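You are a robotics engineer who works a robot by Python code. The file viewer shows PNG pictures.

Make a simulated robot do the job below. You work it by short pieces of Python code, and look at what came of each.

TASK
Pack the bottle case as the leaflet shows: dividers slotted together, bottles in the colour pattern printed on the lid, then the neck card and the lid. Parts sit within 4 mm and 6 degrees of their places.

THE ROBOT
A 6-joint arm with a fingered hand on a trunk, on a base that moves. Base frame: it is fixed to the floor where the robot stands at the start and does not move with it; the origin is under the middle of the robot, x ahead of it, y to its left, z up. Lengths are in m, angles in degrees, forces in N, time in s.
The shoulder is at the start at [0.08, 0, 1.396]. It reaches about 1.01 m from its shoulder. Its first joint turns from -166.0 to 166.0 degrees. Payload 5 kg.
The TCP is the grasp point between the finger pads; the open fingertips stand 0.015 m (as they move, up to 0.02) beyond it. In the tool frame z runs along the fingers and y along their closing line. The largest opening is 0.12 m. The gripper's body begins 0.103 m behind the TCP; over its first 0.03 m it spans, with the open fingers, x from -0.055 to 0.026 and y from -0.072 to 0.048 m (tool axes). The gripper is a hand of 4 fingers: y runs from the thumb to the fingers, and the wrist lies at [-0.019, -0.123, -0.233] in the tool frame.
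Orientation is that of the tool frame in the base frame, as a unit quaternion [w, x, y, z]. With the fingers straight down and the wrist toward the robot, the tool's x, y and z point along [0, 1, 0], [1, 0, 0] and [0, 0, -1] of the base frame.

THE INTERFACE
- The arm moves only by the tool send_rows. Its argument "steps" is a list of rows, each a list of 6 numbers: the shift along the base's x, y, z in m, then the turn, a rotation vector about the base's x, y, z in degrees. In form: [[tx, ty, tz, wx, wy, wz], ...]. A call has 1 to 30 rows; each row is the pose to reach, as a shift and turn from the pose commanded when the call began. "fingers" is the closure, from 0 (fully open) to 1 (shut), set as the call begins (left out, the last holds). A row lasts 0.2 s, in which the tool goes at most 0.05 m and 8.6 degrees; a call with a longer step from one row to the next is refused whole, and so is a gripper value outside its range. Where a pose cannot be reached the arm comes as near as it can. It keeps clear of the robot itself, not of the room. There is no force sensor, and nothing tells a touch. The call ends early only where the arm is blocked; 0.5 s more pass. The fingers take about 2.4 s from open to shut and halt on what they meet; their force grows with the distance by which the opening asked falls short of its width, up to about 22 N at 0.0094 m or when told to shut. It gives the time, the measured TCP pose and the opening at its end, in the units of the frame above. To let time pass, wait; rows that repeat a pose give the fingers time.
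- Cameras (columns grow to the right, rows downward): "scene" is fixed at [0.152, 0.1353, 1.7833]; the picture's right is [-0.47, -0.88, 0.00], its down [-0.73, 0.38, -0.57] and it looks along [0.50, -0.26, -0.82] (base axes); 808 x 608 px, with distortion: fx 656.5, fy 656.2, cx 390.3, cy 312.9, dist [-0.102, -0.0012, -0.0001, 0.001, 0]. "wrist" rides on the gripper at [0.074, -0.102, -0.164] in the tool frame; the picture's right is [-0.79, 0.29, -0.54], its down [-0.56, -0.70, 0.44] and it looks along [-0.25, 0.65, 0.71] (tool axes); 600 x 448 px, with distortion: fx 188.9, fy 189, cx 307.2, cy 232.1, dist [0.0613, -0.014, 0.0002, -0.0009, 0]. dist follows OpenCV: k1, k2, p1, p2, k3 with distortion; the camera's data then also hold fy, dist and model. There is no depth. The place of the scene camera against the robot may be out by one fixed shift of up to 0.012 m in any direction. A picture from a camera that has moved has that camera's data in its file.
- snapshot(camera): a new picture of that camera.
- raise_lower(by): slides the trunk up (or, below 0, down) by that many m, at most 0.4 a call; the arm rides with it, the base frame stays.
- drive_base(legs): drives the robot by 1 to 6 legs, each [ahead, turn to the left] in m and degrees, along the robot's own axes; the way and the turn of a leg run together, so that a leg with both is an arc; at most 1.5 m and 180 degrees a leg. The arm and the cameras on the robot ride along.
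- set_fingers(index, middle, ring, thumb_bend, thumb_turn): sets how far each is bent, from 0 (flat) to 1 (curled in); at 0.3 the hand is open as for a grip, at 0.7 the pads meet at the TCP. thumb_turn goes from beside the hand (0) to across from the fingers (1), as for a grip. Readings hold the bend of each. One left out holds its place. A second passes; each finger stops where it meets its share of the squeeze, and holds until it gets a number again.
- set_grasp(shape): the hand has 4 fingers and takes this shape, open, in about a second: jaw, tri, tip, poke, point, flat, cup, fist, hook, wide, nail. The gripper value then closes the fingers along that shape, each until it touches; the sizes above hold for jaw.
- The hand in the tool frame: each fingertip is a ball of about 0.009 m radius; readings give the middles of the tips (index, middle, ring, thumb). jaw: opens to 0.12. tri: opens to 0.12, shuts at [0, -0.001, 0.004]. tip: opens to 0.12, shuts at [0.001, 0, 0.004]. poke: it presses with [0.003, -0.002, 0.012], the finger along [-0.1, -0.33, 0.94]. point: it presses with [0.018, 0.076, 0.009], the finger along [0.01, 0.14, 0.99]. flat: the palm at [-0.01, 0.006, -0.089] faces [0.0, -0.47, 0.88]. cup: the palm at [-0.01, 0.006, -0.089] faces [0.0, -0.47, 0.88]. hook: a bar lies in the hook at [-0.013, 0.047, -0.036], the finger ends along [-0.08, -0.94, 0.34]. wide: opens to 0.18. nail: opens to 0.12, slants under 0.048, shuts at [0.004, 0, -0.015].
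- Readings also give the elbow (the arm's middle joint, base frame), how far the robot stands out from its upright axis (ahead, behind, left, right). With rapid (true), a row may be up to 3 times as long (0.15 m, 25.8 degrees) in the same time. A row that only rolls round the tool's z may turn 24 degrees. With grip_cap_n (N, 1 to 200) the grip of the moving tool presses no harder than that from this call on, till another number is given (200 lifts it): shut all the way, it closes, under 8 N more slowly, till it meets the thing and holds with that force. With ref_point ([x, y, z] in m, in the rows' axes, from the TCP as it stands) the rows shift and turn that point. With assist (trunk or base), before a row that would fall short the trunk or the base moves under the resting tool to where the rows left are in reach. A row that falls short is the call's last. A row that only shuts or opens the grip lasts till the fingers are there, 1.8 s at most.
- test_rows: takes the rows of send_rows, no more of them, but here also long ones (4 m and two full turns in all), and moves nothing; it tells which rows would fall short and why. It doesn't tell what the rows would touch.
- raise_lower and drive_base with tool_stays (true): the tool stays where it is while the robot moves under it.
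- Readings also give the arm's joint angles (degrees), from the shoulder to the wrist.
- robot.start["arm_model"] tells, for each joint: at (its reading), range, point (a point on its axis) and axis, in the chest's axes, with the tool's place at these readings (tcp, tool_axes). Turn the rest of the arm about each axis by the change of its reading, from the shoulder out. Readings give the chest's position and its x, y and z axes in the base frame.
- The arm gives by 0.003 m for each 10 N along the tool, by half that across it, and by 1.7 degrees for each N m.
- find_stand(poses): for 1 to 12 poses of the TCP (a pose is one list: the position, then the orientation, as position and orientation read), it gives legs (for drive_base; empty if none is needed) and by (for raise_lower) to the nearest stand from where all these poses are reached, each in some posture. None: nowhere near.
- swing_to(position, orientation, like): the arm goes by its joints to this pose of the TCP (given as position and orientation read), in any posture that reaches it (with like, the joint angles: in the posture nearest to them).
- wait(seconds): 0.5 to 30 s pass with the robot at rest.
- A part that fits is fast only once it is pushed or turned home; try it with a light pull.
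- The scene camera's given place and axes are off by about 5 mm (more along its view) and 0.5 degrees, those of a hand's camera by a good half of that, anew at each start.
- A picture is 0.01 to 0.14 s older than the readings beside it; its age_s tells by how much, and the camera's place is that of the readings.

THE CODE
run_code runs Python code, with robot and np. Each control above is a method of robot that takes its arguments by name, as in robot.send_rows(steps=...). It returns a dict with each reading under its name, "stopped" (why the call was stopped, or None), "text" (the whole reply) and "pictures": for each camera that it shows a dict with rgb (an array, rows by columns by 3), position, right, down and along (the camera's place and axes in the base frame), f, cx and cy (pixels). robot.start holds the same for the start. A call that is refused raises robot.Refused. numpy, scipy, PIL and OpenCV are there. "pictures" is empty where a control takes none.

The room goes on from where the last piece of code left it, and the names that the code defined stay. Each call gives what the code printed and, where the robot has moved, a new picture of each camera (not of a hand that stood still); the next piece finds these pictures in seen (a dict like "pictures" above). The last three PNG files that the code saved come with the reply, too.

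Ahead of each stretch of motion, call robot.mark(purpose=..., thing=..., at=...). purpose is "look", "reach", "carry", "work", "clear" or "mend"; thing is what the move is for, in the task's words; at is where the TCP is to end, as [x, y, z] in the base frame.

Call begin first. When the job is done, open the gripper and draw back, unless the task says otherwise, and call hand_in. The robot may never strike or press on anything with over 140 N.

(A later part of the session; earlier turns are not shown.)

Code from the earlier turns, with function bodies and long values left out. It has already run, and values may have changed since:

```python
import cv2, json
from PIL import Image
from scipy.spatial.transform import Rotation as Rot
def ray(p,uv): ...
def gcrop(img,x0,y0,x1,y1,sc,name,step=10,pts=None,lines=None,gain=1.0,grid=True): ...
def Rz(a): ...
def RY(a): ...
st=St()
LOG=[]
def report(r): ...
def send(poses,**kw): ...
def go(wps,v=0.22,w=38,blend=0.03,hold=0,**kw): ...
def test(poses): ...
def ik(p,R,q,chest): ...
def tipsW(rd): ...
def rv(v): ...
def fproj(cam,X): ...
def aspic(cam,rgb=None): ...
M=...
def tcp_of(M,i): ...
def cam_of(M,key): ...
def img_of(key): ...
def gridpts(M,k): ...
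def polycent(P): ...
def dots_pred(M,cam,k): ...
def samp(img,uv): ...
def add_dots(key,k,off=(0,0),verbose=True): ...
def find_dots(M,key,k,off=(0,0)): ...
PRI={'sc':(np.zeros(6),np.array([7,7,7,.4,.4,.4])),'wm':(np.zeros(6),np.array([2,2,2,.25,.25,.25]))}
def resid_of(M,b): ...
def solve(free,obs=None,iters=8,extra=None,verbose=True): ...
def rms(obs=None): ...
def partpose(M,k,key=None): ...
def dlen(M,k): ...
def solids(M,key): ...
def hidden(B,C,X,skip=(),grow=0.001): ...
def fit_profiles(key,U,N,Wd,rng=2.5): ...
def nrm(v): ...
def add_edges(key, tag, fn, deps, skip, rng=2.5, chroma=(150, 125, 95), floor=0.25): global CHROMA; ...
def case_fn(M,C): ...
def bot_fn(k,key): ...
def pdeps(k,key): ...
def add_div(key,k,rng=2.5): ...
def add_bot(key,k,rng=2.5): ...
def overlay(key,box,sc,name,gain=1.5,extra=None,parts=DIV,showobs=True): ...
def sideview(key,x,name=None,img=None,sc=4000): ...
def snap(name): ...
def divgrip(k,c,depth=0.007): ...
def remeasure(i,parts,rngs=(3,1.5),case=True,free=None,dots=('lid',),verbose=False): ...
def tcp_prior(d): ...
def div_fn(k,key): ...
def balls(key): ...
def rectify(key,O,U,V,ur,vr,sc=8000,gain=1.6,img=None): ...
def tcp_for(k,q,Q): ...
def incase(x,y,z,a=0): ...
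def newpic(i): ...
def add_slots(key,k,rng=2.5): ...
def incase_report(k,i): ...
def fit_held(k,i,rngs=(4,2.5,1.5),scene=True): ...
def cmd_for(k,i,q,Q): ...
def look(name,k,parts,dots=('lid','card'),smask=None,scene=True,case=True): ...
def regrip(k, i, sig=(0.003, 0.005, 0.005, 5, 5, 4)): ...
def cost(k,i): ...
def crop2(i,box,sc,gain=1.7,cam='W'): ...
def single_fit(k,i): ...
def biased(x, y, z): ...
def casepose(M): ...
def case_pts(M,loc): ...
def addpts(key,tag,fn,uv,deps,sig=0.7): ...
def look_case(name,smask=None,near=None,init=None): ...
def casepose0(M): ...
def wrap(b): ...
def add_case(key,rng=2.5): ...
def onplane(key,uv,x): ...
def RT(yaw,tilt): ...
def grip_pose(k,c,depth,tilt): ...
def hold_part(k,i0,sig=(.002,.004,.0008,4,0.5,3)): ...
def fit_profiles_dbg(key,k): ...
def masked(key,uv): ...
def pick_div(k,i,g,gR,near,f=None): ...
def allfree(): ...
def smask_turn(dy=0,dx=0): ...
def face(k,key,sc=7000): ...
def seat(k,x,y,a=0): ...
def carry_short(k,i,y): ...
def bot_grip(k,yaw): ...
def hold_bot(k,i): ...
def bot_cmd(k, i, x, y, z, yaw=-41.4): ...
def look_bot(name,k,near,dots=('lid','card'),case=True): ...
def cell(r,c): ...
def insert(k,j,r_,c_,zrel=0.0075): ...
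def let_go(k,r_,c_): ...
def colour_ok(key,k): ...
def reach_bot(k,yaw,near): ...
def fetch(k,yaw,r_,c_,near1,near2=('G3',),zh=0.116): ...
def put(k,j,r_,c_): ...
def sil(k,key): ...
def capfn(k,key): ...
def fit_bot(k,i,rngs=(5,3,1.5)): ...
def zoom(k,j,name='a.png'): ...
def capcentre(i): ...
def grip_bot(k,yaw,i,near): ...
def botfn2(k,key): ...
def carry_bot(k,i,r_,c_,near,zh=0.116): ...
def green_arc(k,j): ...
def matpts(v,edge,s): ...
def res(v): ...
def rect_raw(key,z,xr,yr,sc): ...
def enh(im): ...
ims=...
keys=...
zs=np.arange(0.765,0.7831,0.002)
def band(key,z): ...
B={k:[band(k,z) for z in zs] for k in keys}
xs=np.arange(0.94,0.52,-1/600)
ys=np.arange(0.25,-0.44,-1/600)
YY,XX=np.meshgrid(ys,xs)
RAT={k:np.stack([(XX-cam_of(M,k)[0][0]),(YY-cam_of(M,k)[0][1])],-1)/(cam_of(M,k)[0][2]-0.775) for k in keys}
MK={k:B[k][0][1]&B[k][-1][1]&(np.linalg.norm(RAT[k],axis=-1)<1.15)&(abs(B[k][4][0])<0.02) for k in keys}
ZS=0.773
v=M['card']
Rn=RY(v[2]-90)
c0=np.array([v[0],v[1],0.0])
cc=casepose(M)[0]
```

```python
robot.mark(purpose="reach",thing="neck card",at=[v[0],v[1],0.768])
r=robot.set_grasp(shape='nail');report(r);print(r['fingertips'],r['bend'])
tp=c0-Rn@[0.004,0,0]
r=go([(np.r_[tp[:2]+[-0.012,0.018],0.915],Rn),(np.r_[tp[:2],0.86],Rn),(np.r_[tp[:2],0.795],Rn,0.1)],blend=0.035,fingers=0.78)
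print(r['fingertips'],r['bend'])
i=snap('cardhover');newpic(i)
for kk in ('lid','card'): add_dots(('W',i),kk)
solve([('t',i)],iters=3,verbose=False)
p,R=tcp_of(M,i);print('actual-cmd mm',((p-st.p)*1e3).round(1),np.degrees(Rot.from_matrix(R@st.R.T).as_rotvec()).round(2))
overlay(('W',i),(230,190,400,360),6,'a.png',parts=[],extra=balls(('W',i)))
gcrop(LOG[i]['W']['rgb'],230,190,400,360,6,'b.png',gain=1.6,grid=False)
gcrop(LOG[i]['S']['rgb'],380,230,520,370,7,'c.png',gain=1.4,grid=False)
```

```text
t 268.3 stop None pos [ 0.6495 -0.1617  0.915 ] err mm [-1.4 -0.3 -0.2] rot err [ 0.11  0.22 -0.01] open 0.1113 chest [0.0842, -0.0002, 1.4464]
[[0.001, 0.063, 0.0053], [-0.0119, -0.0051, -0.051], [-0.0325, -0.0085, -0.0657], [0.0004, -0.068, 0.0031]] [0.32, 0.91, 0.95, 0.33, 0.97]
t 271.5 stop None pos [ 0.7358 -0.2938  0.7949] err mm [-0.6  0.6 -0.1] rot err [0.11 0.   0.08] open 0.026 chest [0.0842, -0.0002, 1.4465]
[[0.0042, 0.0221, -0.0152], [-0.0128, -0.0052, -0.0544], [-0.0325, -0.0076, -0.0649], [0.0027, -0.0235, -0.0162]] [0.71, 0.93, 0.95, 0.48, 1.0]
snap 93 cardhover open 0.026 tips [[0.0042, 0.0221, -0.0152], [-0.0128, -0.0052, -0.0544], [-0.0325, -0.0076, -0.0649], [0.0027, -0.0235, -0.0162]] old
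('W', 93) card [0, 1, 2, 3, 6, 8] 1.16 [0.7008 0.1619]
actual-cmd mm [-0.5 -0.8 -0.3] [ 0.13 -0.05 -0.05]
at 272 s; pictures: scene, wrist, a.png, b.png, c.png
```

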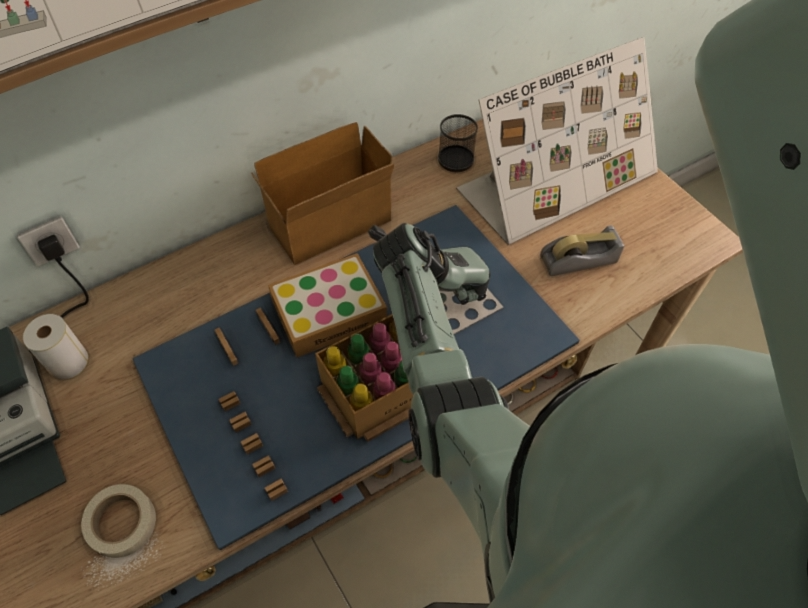

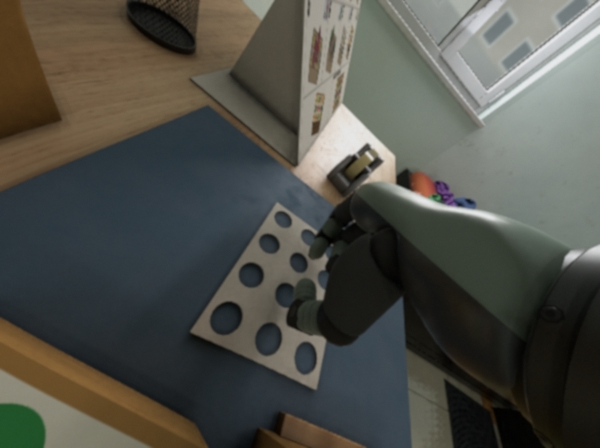

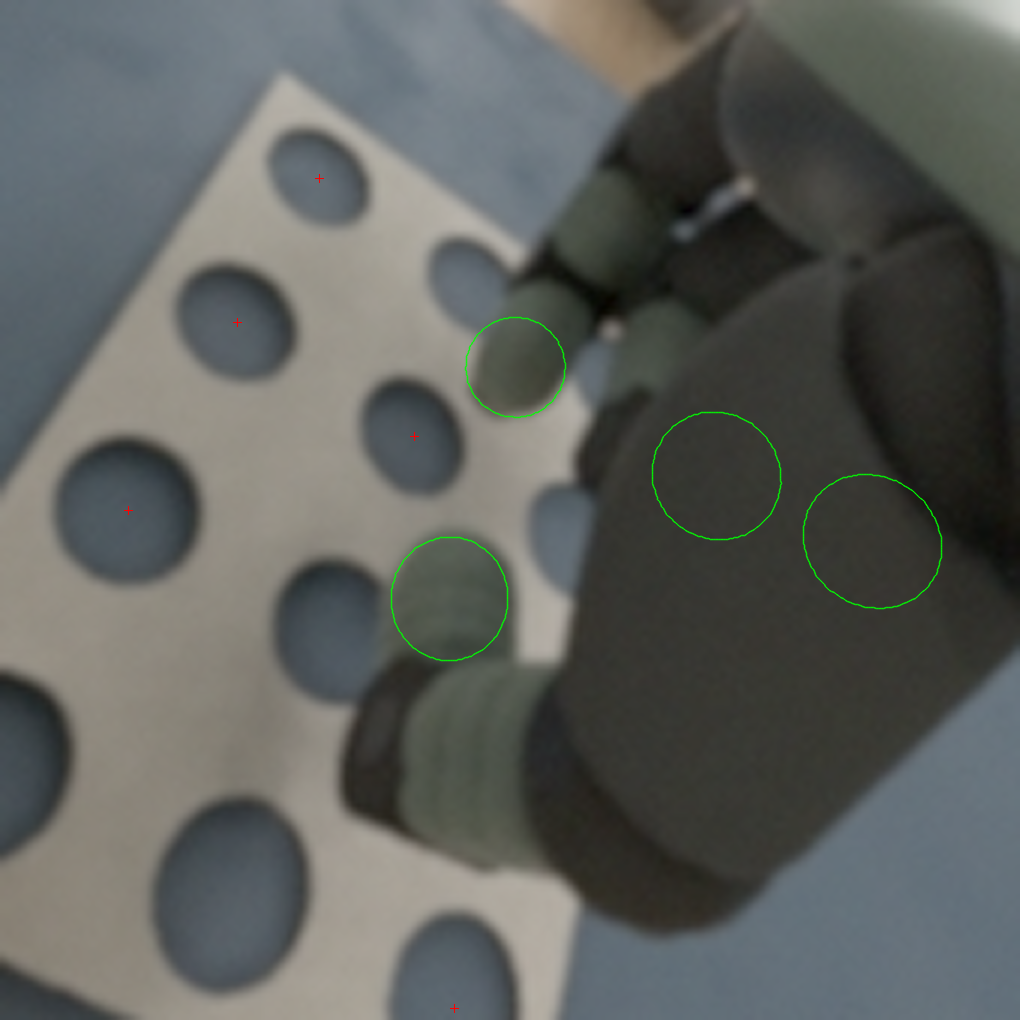

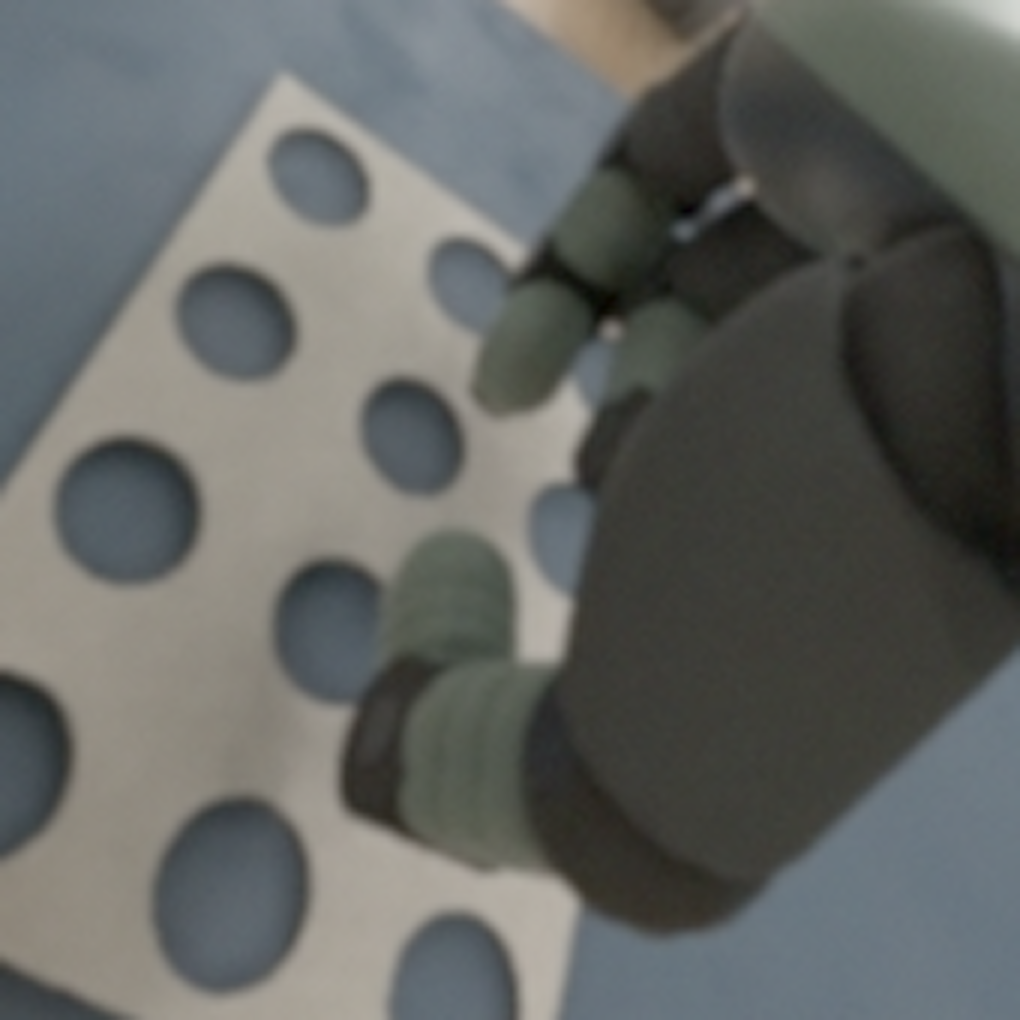

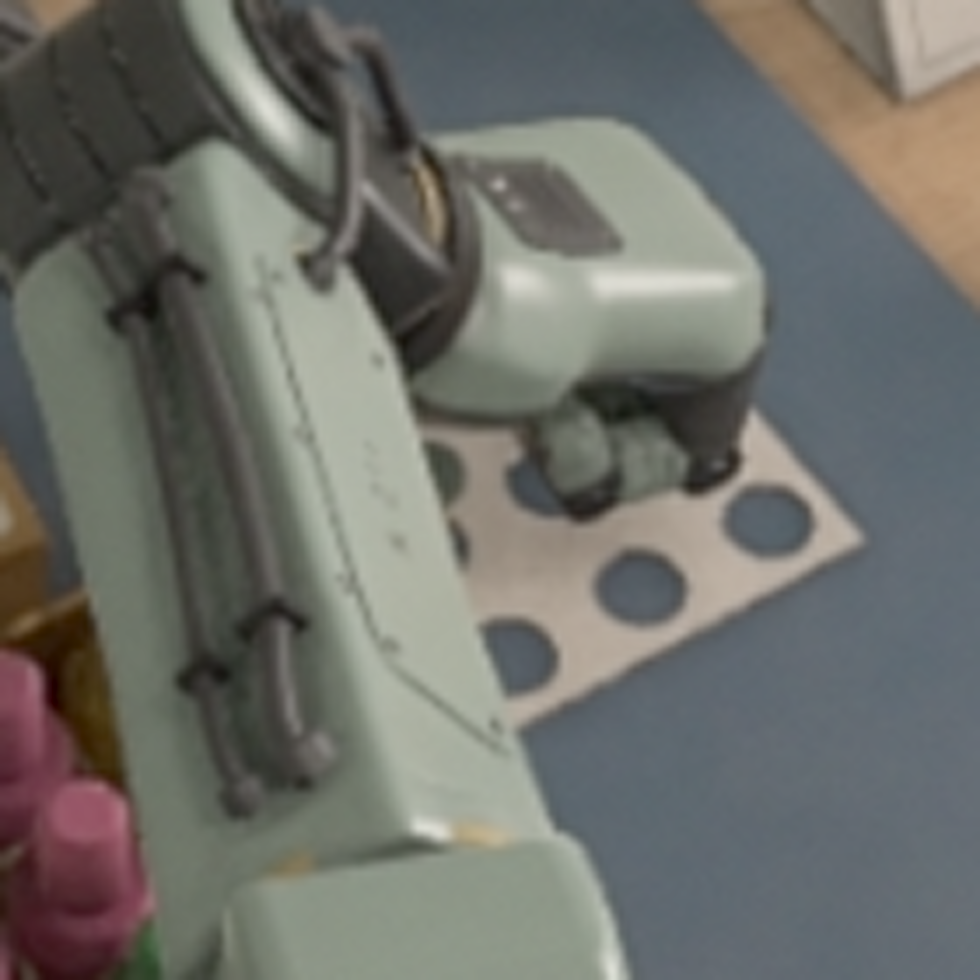

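```python
key=('W',i);PW=aspic(cam_of(M,key));p,R=tcp_of(M,i)
def toolx(uv,x):
    d=ray(PW,uv)@R;C=(PW['position']-p)@R;return C+d*((x-C[0])/d[:,0])[:,None]
U=lambda a,b:(230+(a+.5)/6-.5,190+(b+.5)/6-.5)
print('index nail tip',toolx([U(497,412),U(475,392),U(525,408),U(520,360)],0.004))
print('thumb tip, knuckle',toolx([U(450,598),U(425,760),U(345,790),U(345,770)],0.003))
gcrop(LOG[i]['W']['rgb'],295,220,345,270,20,'a.png',gain=1.8,grid=False)
gcrop(LOG[i]['W']['rgb'],275,270,335,340,14,'b.png',gain=1.8,grid=False)
Rk=Rz(M['card'][2]);O=np.array([M['card'][0],M['card'][1],ZS])
for t in np.array(LOG[i]['rd']['fingertips'])[[0,3]]: print('tip in card frame mm',((p+R@t-O)@Rk*1e3).round(1))
```

```text
index nail tip [[ 0.004   0.0125 -0.0138]
 [ 0.004   0.0226 -0.0016]
 [ 0.004   0.009  -0.0237]
 [ 0.004   0.0235 -0.0159]]
thumb tip, knuckle [[ 0.003  -0.024  -0.0172]
 [ 0.003  -0.0496 -0.0253]
 [ 0.003  -0.0511 -0.0041]
 [ 0.003  -0.0479 -0.0017]]
tip in card frame mm [ -0.3 -22.9  36.9]
tip in card frame mm [-1.8 22.7 38. ]
at 272 s; pictures: a.png, b.png
```

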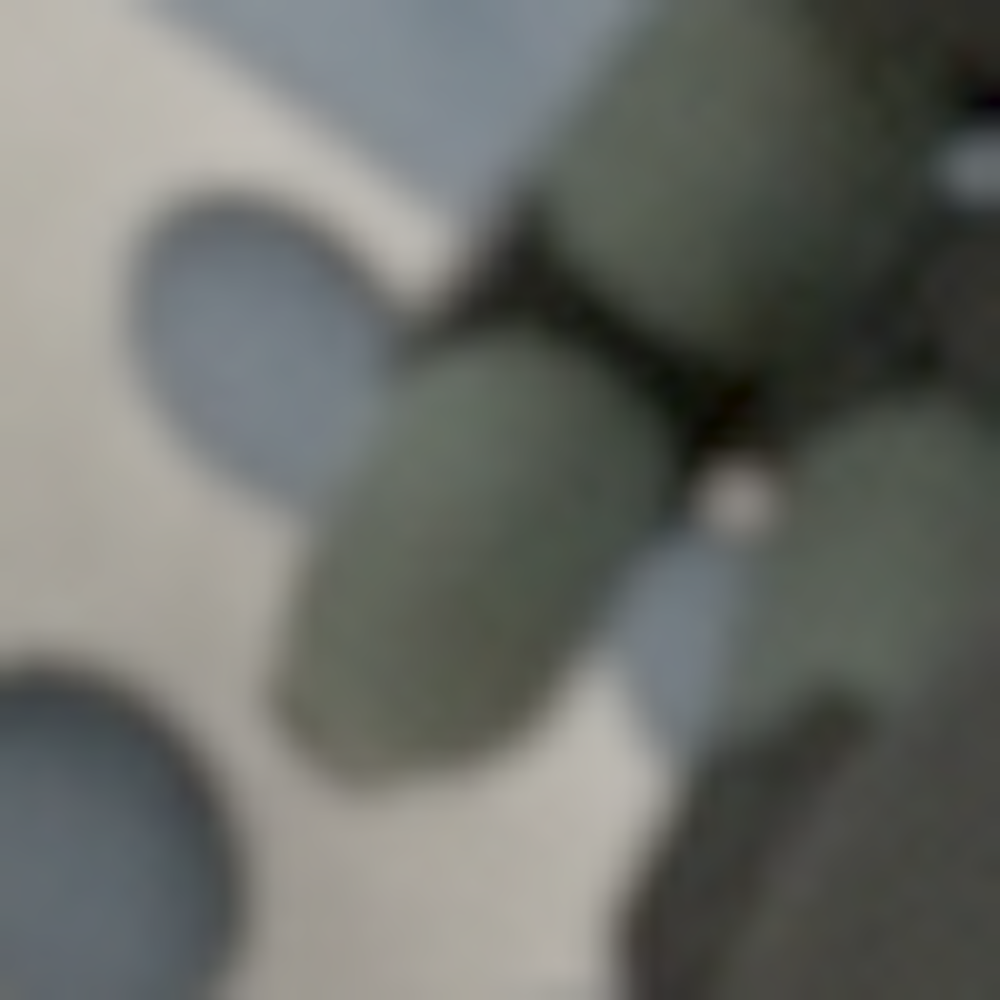

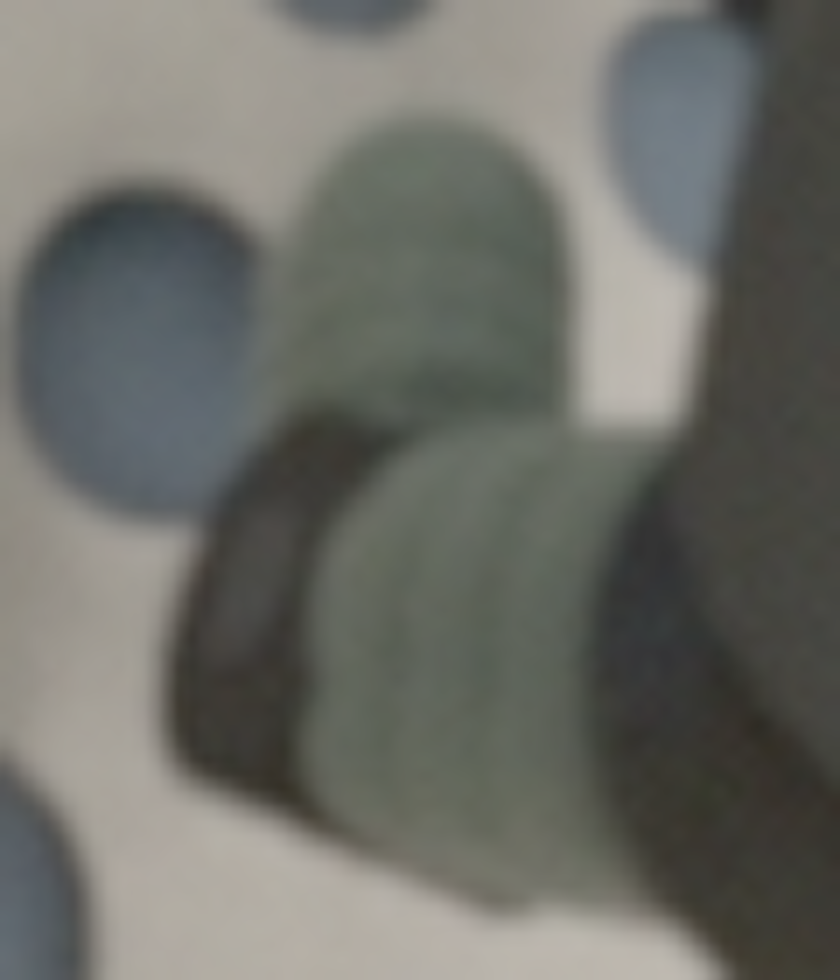

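```python
off=st.p-p
tgt=st.p+Rk@[0.0012,0.0001,0];tgt[2]=0.7655+off[2]
r=go([(np.r_[tgt[:2],0.774],st.R,0.06),(tgt,st.R,0.02)],blend=0.003)
print(r['fingertips'],r['bend'])
def card_look(name):
    i=snap(name);newpic(i);PRI[('t',i)]=(np.zeros(6),np.array([.8,.8,.8,.15,.15,.15]))
    for kk in ('lid','card'): add_dots(('W',i),kk)
    solve([('t',i)],iters=3,verbose=False)
    p,R=tcp_of(M,i);print('actual-cmd mm',((p-st.p)*1e3).round(1),np.degrees(Rot.from_matrix(R@st.R.T).as_rotvec()).round(2))
    for t in np.array(LOG[i]['rd']['fingertips'])[[0,3]]: print('tip in card frame mm',((p+R@t-O)@Rk*1e3).round(1))
    overlay(('W',i),(230,190,400,360),6,'a.png',parts=[],extra=balls(('W',i)))
    gcrop(LOG[i]['W']['rgb'],260,215,360,335,9,'b.png',gain=1.7,grid=False)
    return i
i=card_look('carddown')
```

```text
t 272.9 stop None pos [ 0.7383 -0.2967  0.7663] err mm [ 0.7 -2.5  0.5] rot err [ 0.   -0.11  0.08] open 0.0261 chest [0.084, -0.0001, 1.4465]
[[0.0042, 0.0221, -0.0152], [-0.0119, -0.0043, -0.0563], [-0.0325, -0.0076, -0.0649], [0.0027, -0.0235, -0.0162]] [0.72, 0.93, 0.95, 0.48, 1.0]
snap 94 carddown open 0.0261 tips [[0.0042, 0.0221, -0.0152], [-0.0119, -0.0043, -0.0563], [-0.0325, -0.0076, -0.0649], [0.0027, -0.0235, -0.0162]] old
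('W', 94) card [0, 1, 2, 3] 1.17 [ 0.2986 -0.8258]
actual-cmd mm [ 0.1 -2.   0.6] [-0.04 -0.18 -0.03]
tip in card frame mm [  1.3 -24.    8.6]
tip in card frame mm [-0.1 21.7  9.5]
at 273 s; pictures: scene, wrist, a.png, b.png
```

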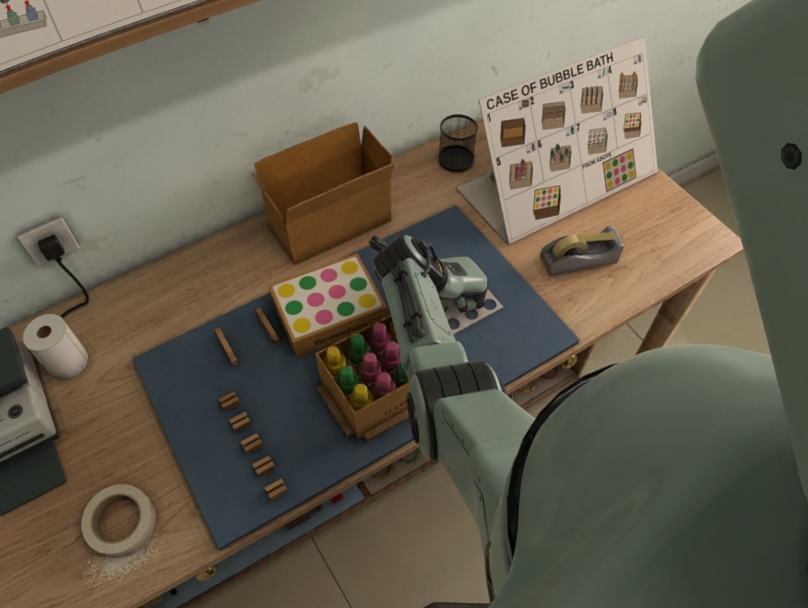

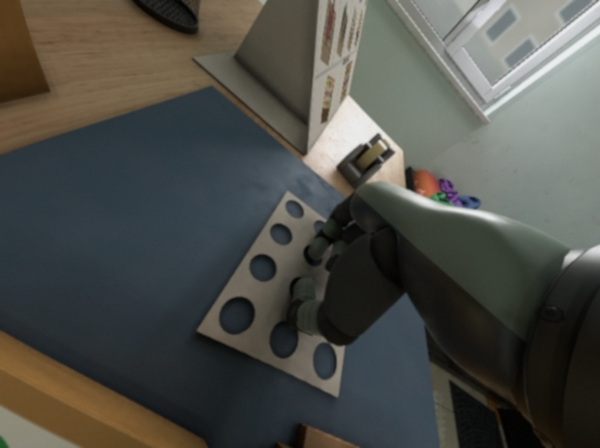

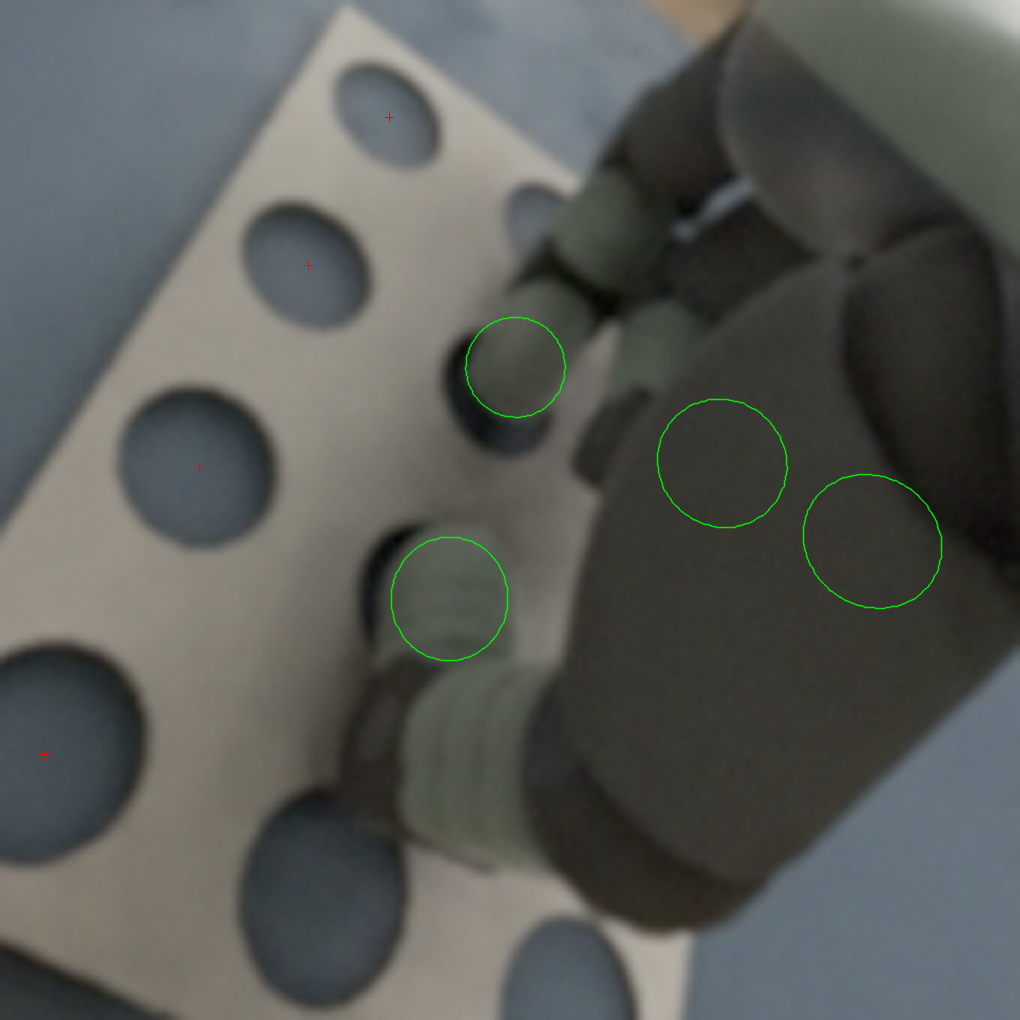

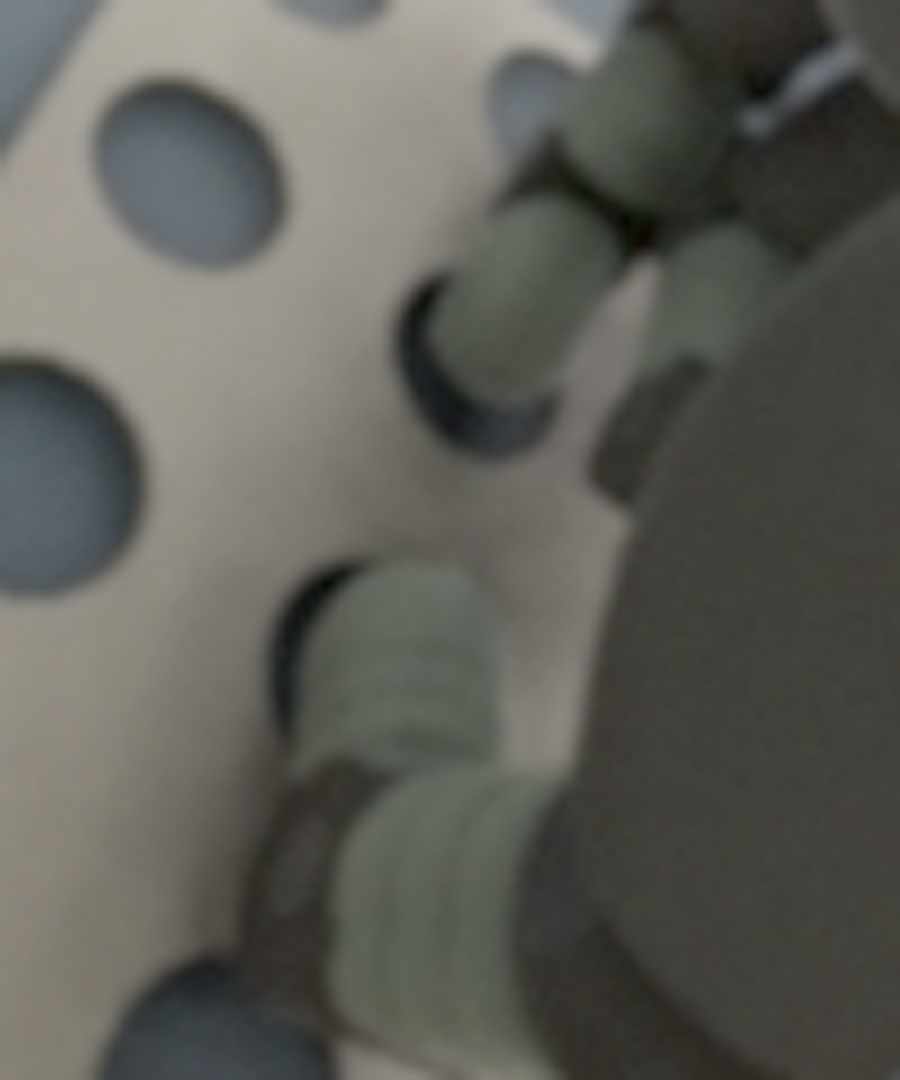

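```python
def cr(n,box,sc=10,gain=1.8):
    x0,y0,x1,y1=box;c=cv2.resize(LOG[n]['W']['rgb'][y0:y1,x0:x1].astype(np.float32),None,fx=sc,fy=sc,interpolation=cv2.INTER_CUBIC)
    c=np.clip(255*(np.clip(c,0,255)/255)**(1/gain),0,255).astype(np.uint8).copy()
    for x in range(0,c.shape[1],5*sc):
        for y in range(0,c.shape[0],5*sc): cv2.circle(c,(x,y),1,(0,255,255),-1)
    return c
Image.fromarray(np.concatenate([cr(n,(278,215,348,335)) for n in (93,94)],1)).save('a.png')
```

```text
at 273 s; pictures: a.png
```

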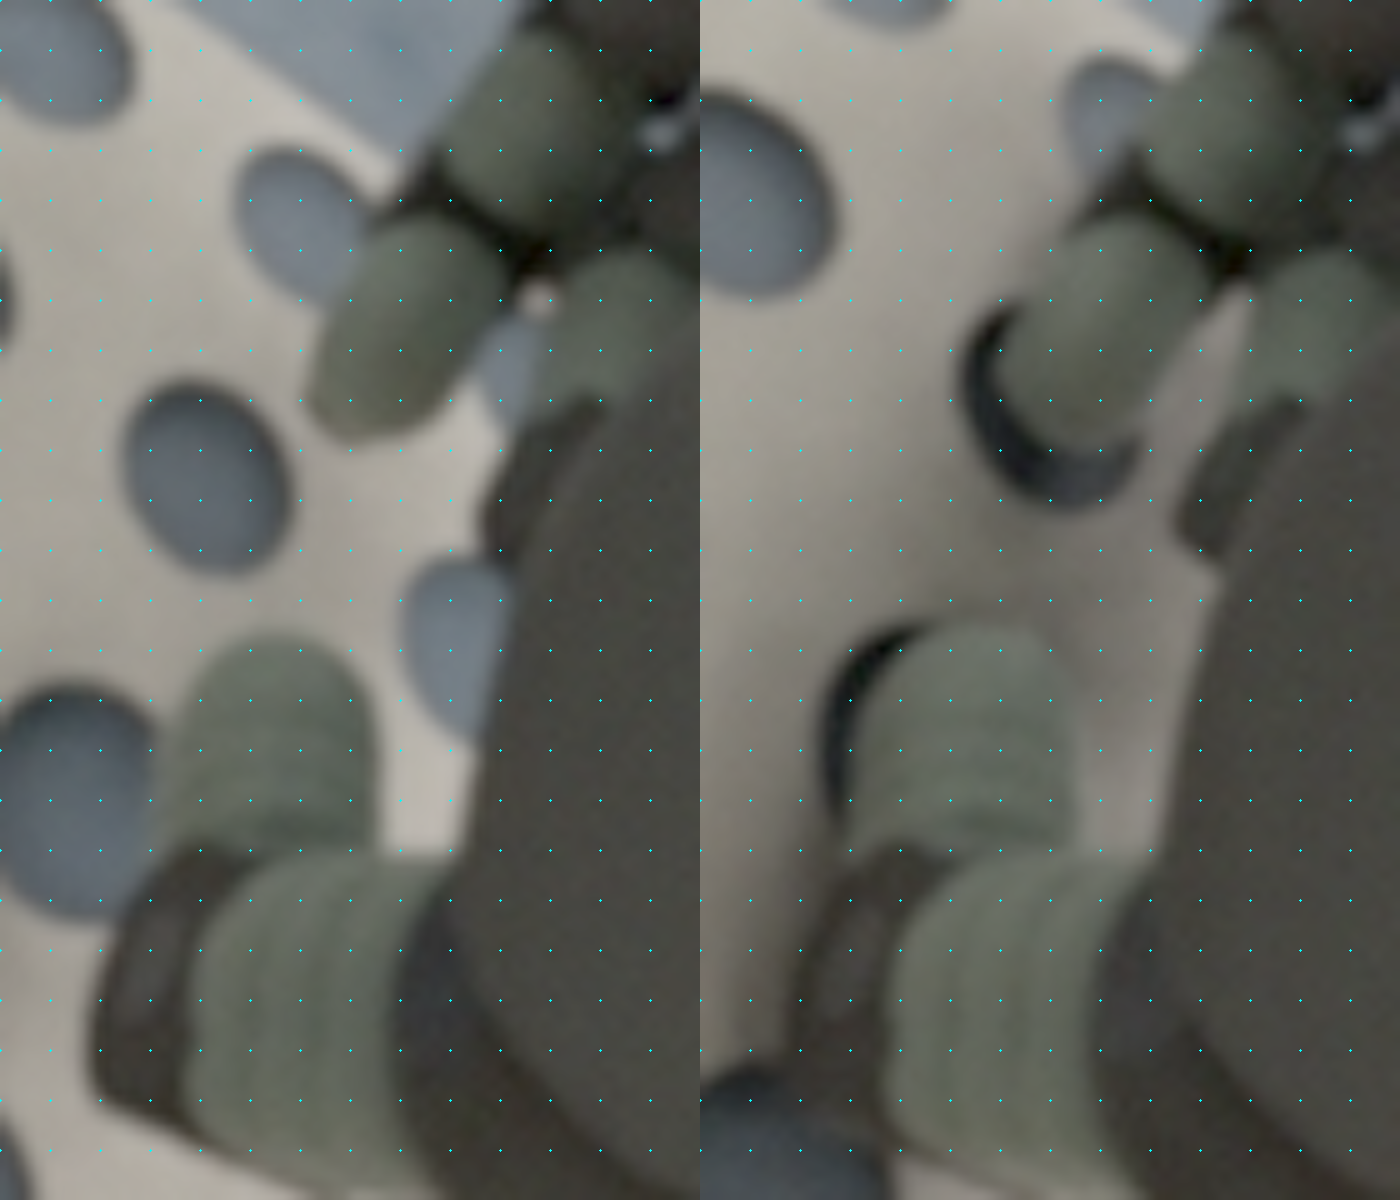

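```python
r=go([(st.p+[-0.0003,0.0008,-0.002],st.R,0.012)])
print(r['fingertips'],r['bend'])
i=card_look('carddown2')
Image.fromarray(np.concatenate([cr(n,(278,215,348,335)) for n in (94,i)],1)).save('b.png')
```

```text
t 273.2 stop None pos [ 0.7383 -0.2963  0.7659] err mm [ 1.  -2.9  2.1] rot err [ 0.   -0.11 -0.15] open 0.0269 chest [0.0833, 0.0005, 1.4456]
[[0.005, 0.0229, -0.015], [-0.0119, -0.0043, -0.0563], [-0.0325, -0.0076, -0.0649], [0.0027, -0.0235, -0.0162]] [0.72, 0.93, 0.95, 0.48, 1.0]
snap 95 carddown2 open 0.0269 tips [[0.005, 0.0229, -0.015], [-0.0119, -0.0043, -0.0563], [-0.0325, -0.0076, -0.0649], [0.0027, -0.0235, -0.0162]] old
('W', 95) card [0, 1, 2, 3] 1.17 [ 0.6897 -0.2438]
actual-cmd mm [ 0.4 -2.3  2.1] [-0.12 -0.24 -0.09]
tip in card frame mm [  2.1 -24.3   8. ]
tip in card frame mm [-0.1 22.1  9. ]
at 273 s; pictures: scene, wrist, a.png, b.png
```

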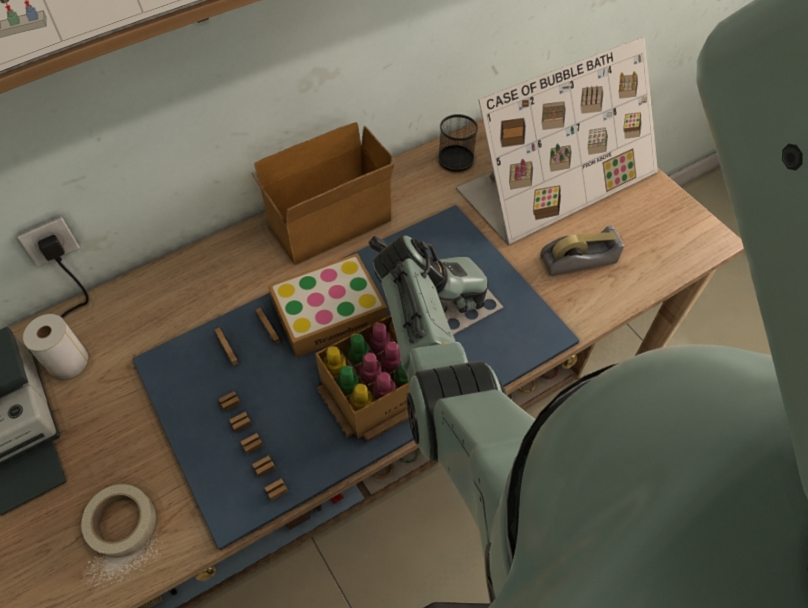

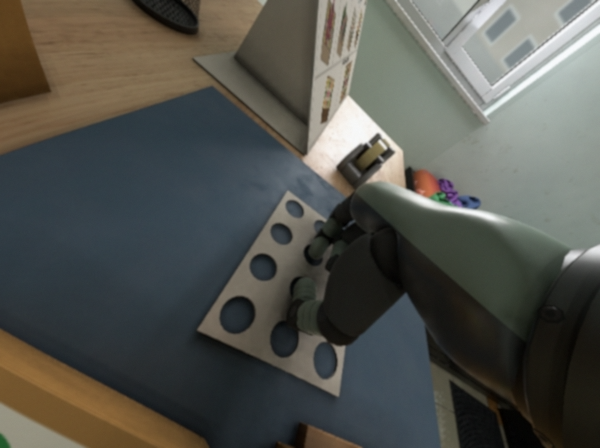

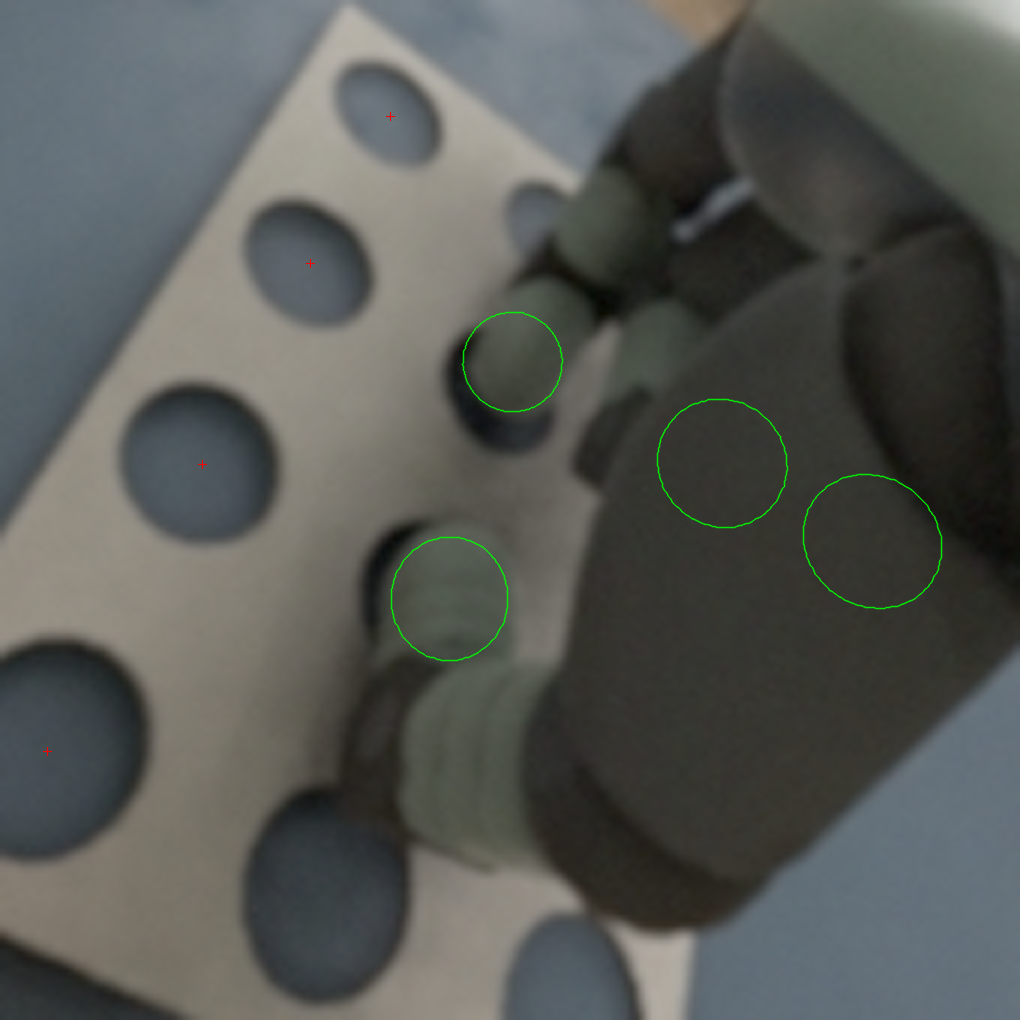

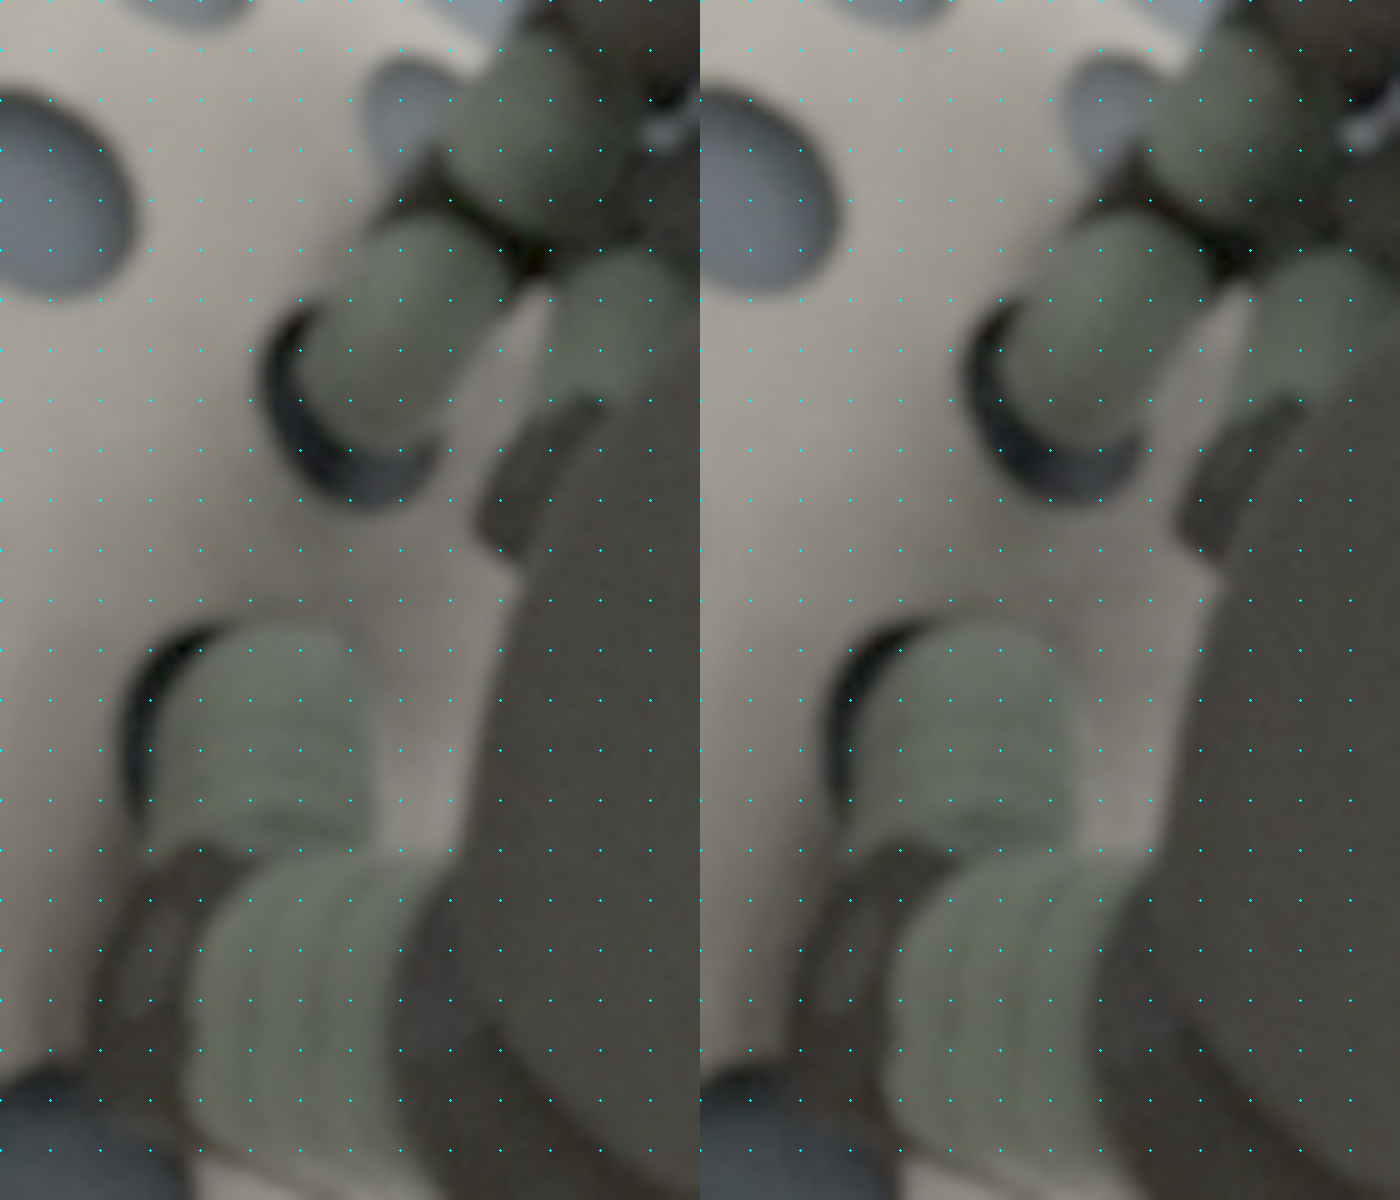

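```python
r=send([(st.p,st.R)],fingers=1.0,grip_cap_n=5)
print(r['fingertips'],r['bend'])
i=card_look('cardpinch')
Image.fromarray(np.concatenate([cr(n,(278,215,348,335)) for n in (95,i)],1)).save('b.png')
```

```text
t 273.9 stop None pos [ 0.7386 -0.2969  0.7662] err mm [ 1.3 -3.5  2.4] rot err [ 0.01 -0.23 -0.15] open 0.0198 chest [0.0832, 0.0004, 1.4455]
[[0.0045, 0.0179, -0.015], [-0.0119, -0.0043, -0.0563], [-0.0325, -0.0076, -0.0649], [0.0026, -0.0181, -0.0169]] [0.73, 0.93, 0.95, 0.48, 1.0]
snap 96 cardpinch open 0.0198 tips [[0.0045, 0.0179, -0.015], [-0.0119, -0.0043, -0.0563], [-0.0325, -0.0076, -0.0649], [0.0026, -0.0181, -0.0169]] old
('W', 96) card [2, 3, 8] 1.17 [ 0.2647 -0.4689]
actual-cmd mm [ 0.6 -2.4  3. ] [-0.09 -0.32 -0.01]
tip in card frame mm [  1.8 -19.4   8.8]
tip in card frame mm [-0.1 16.6 10.6]
at 274 s; pictures: scene, wrist, a.png, b.png
```

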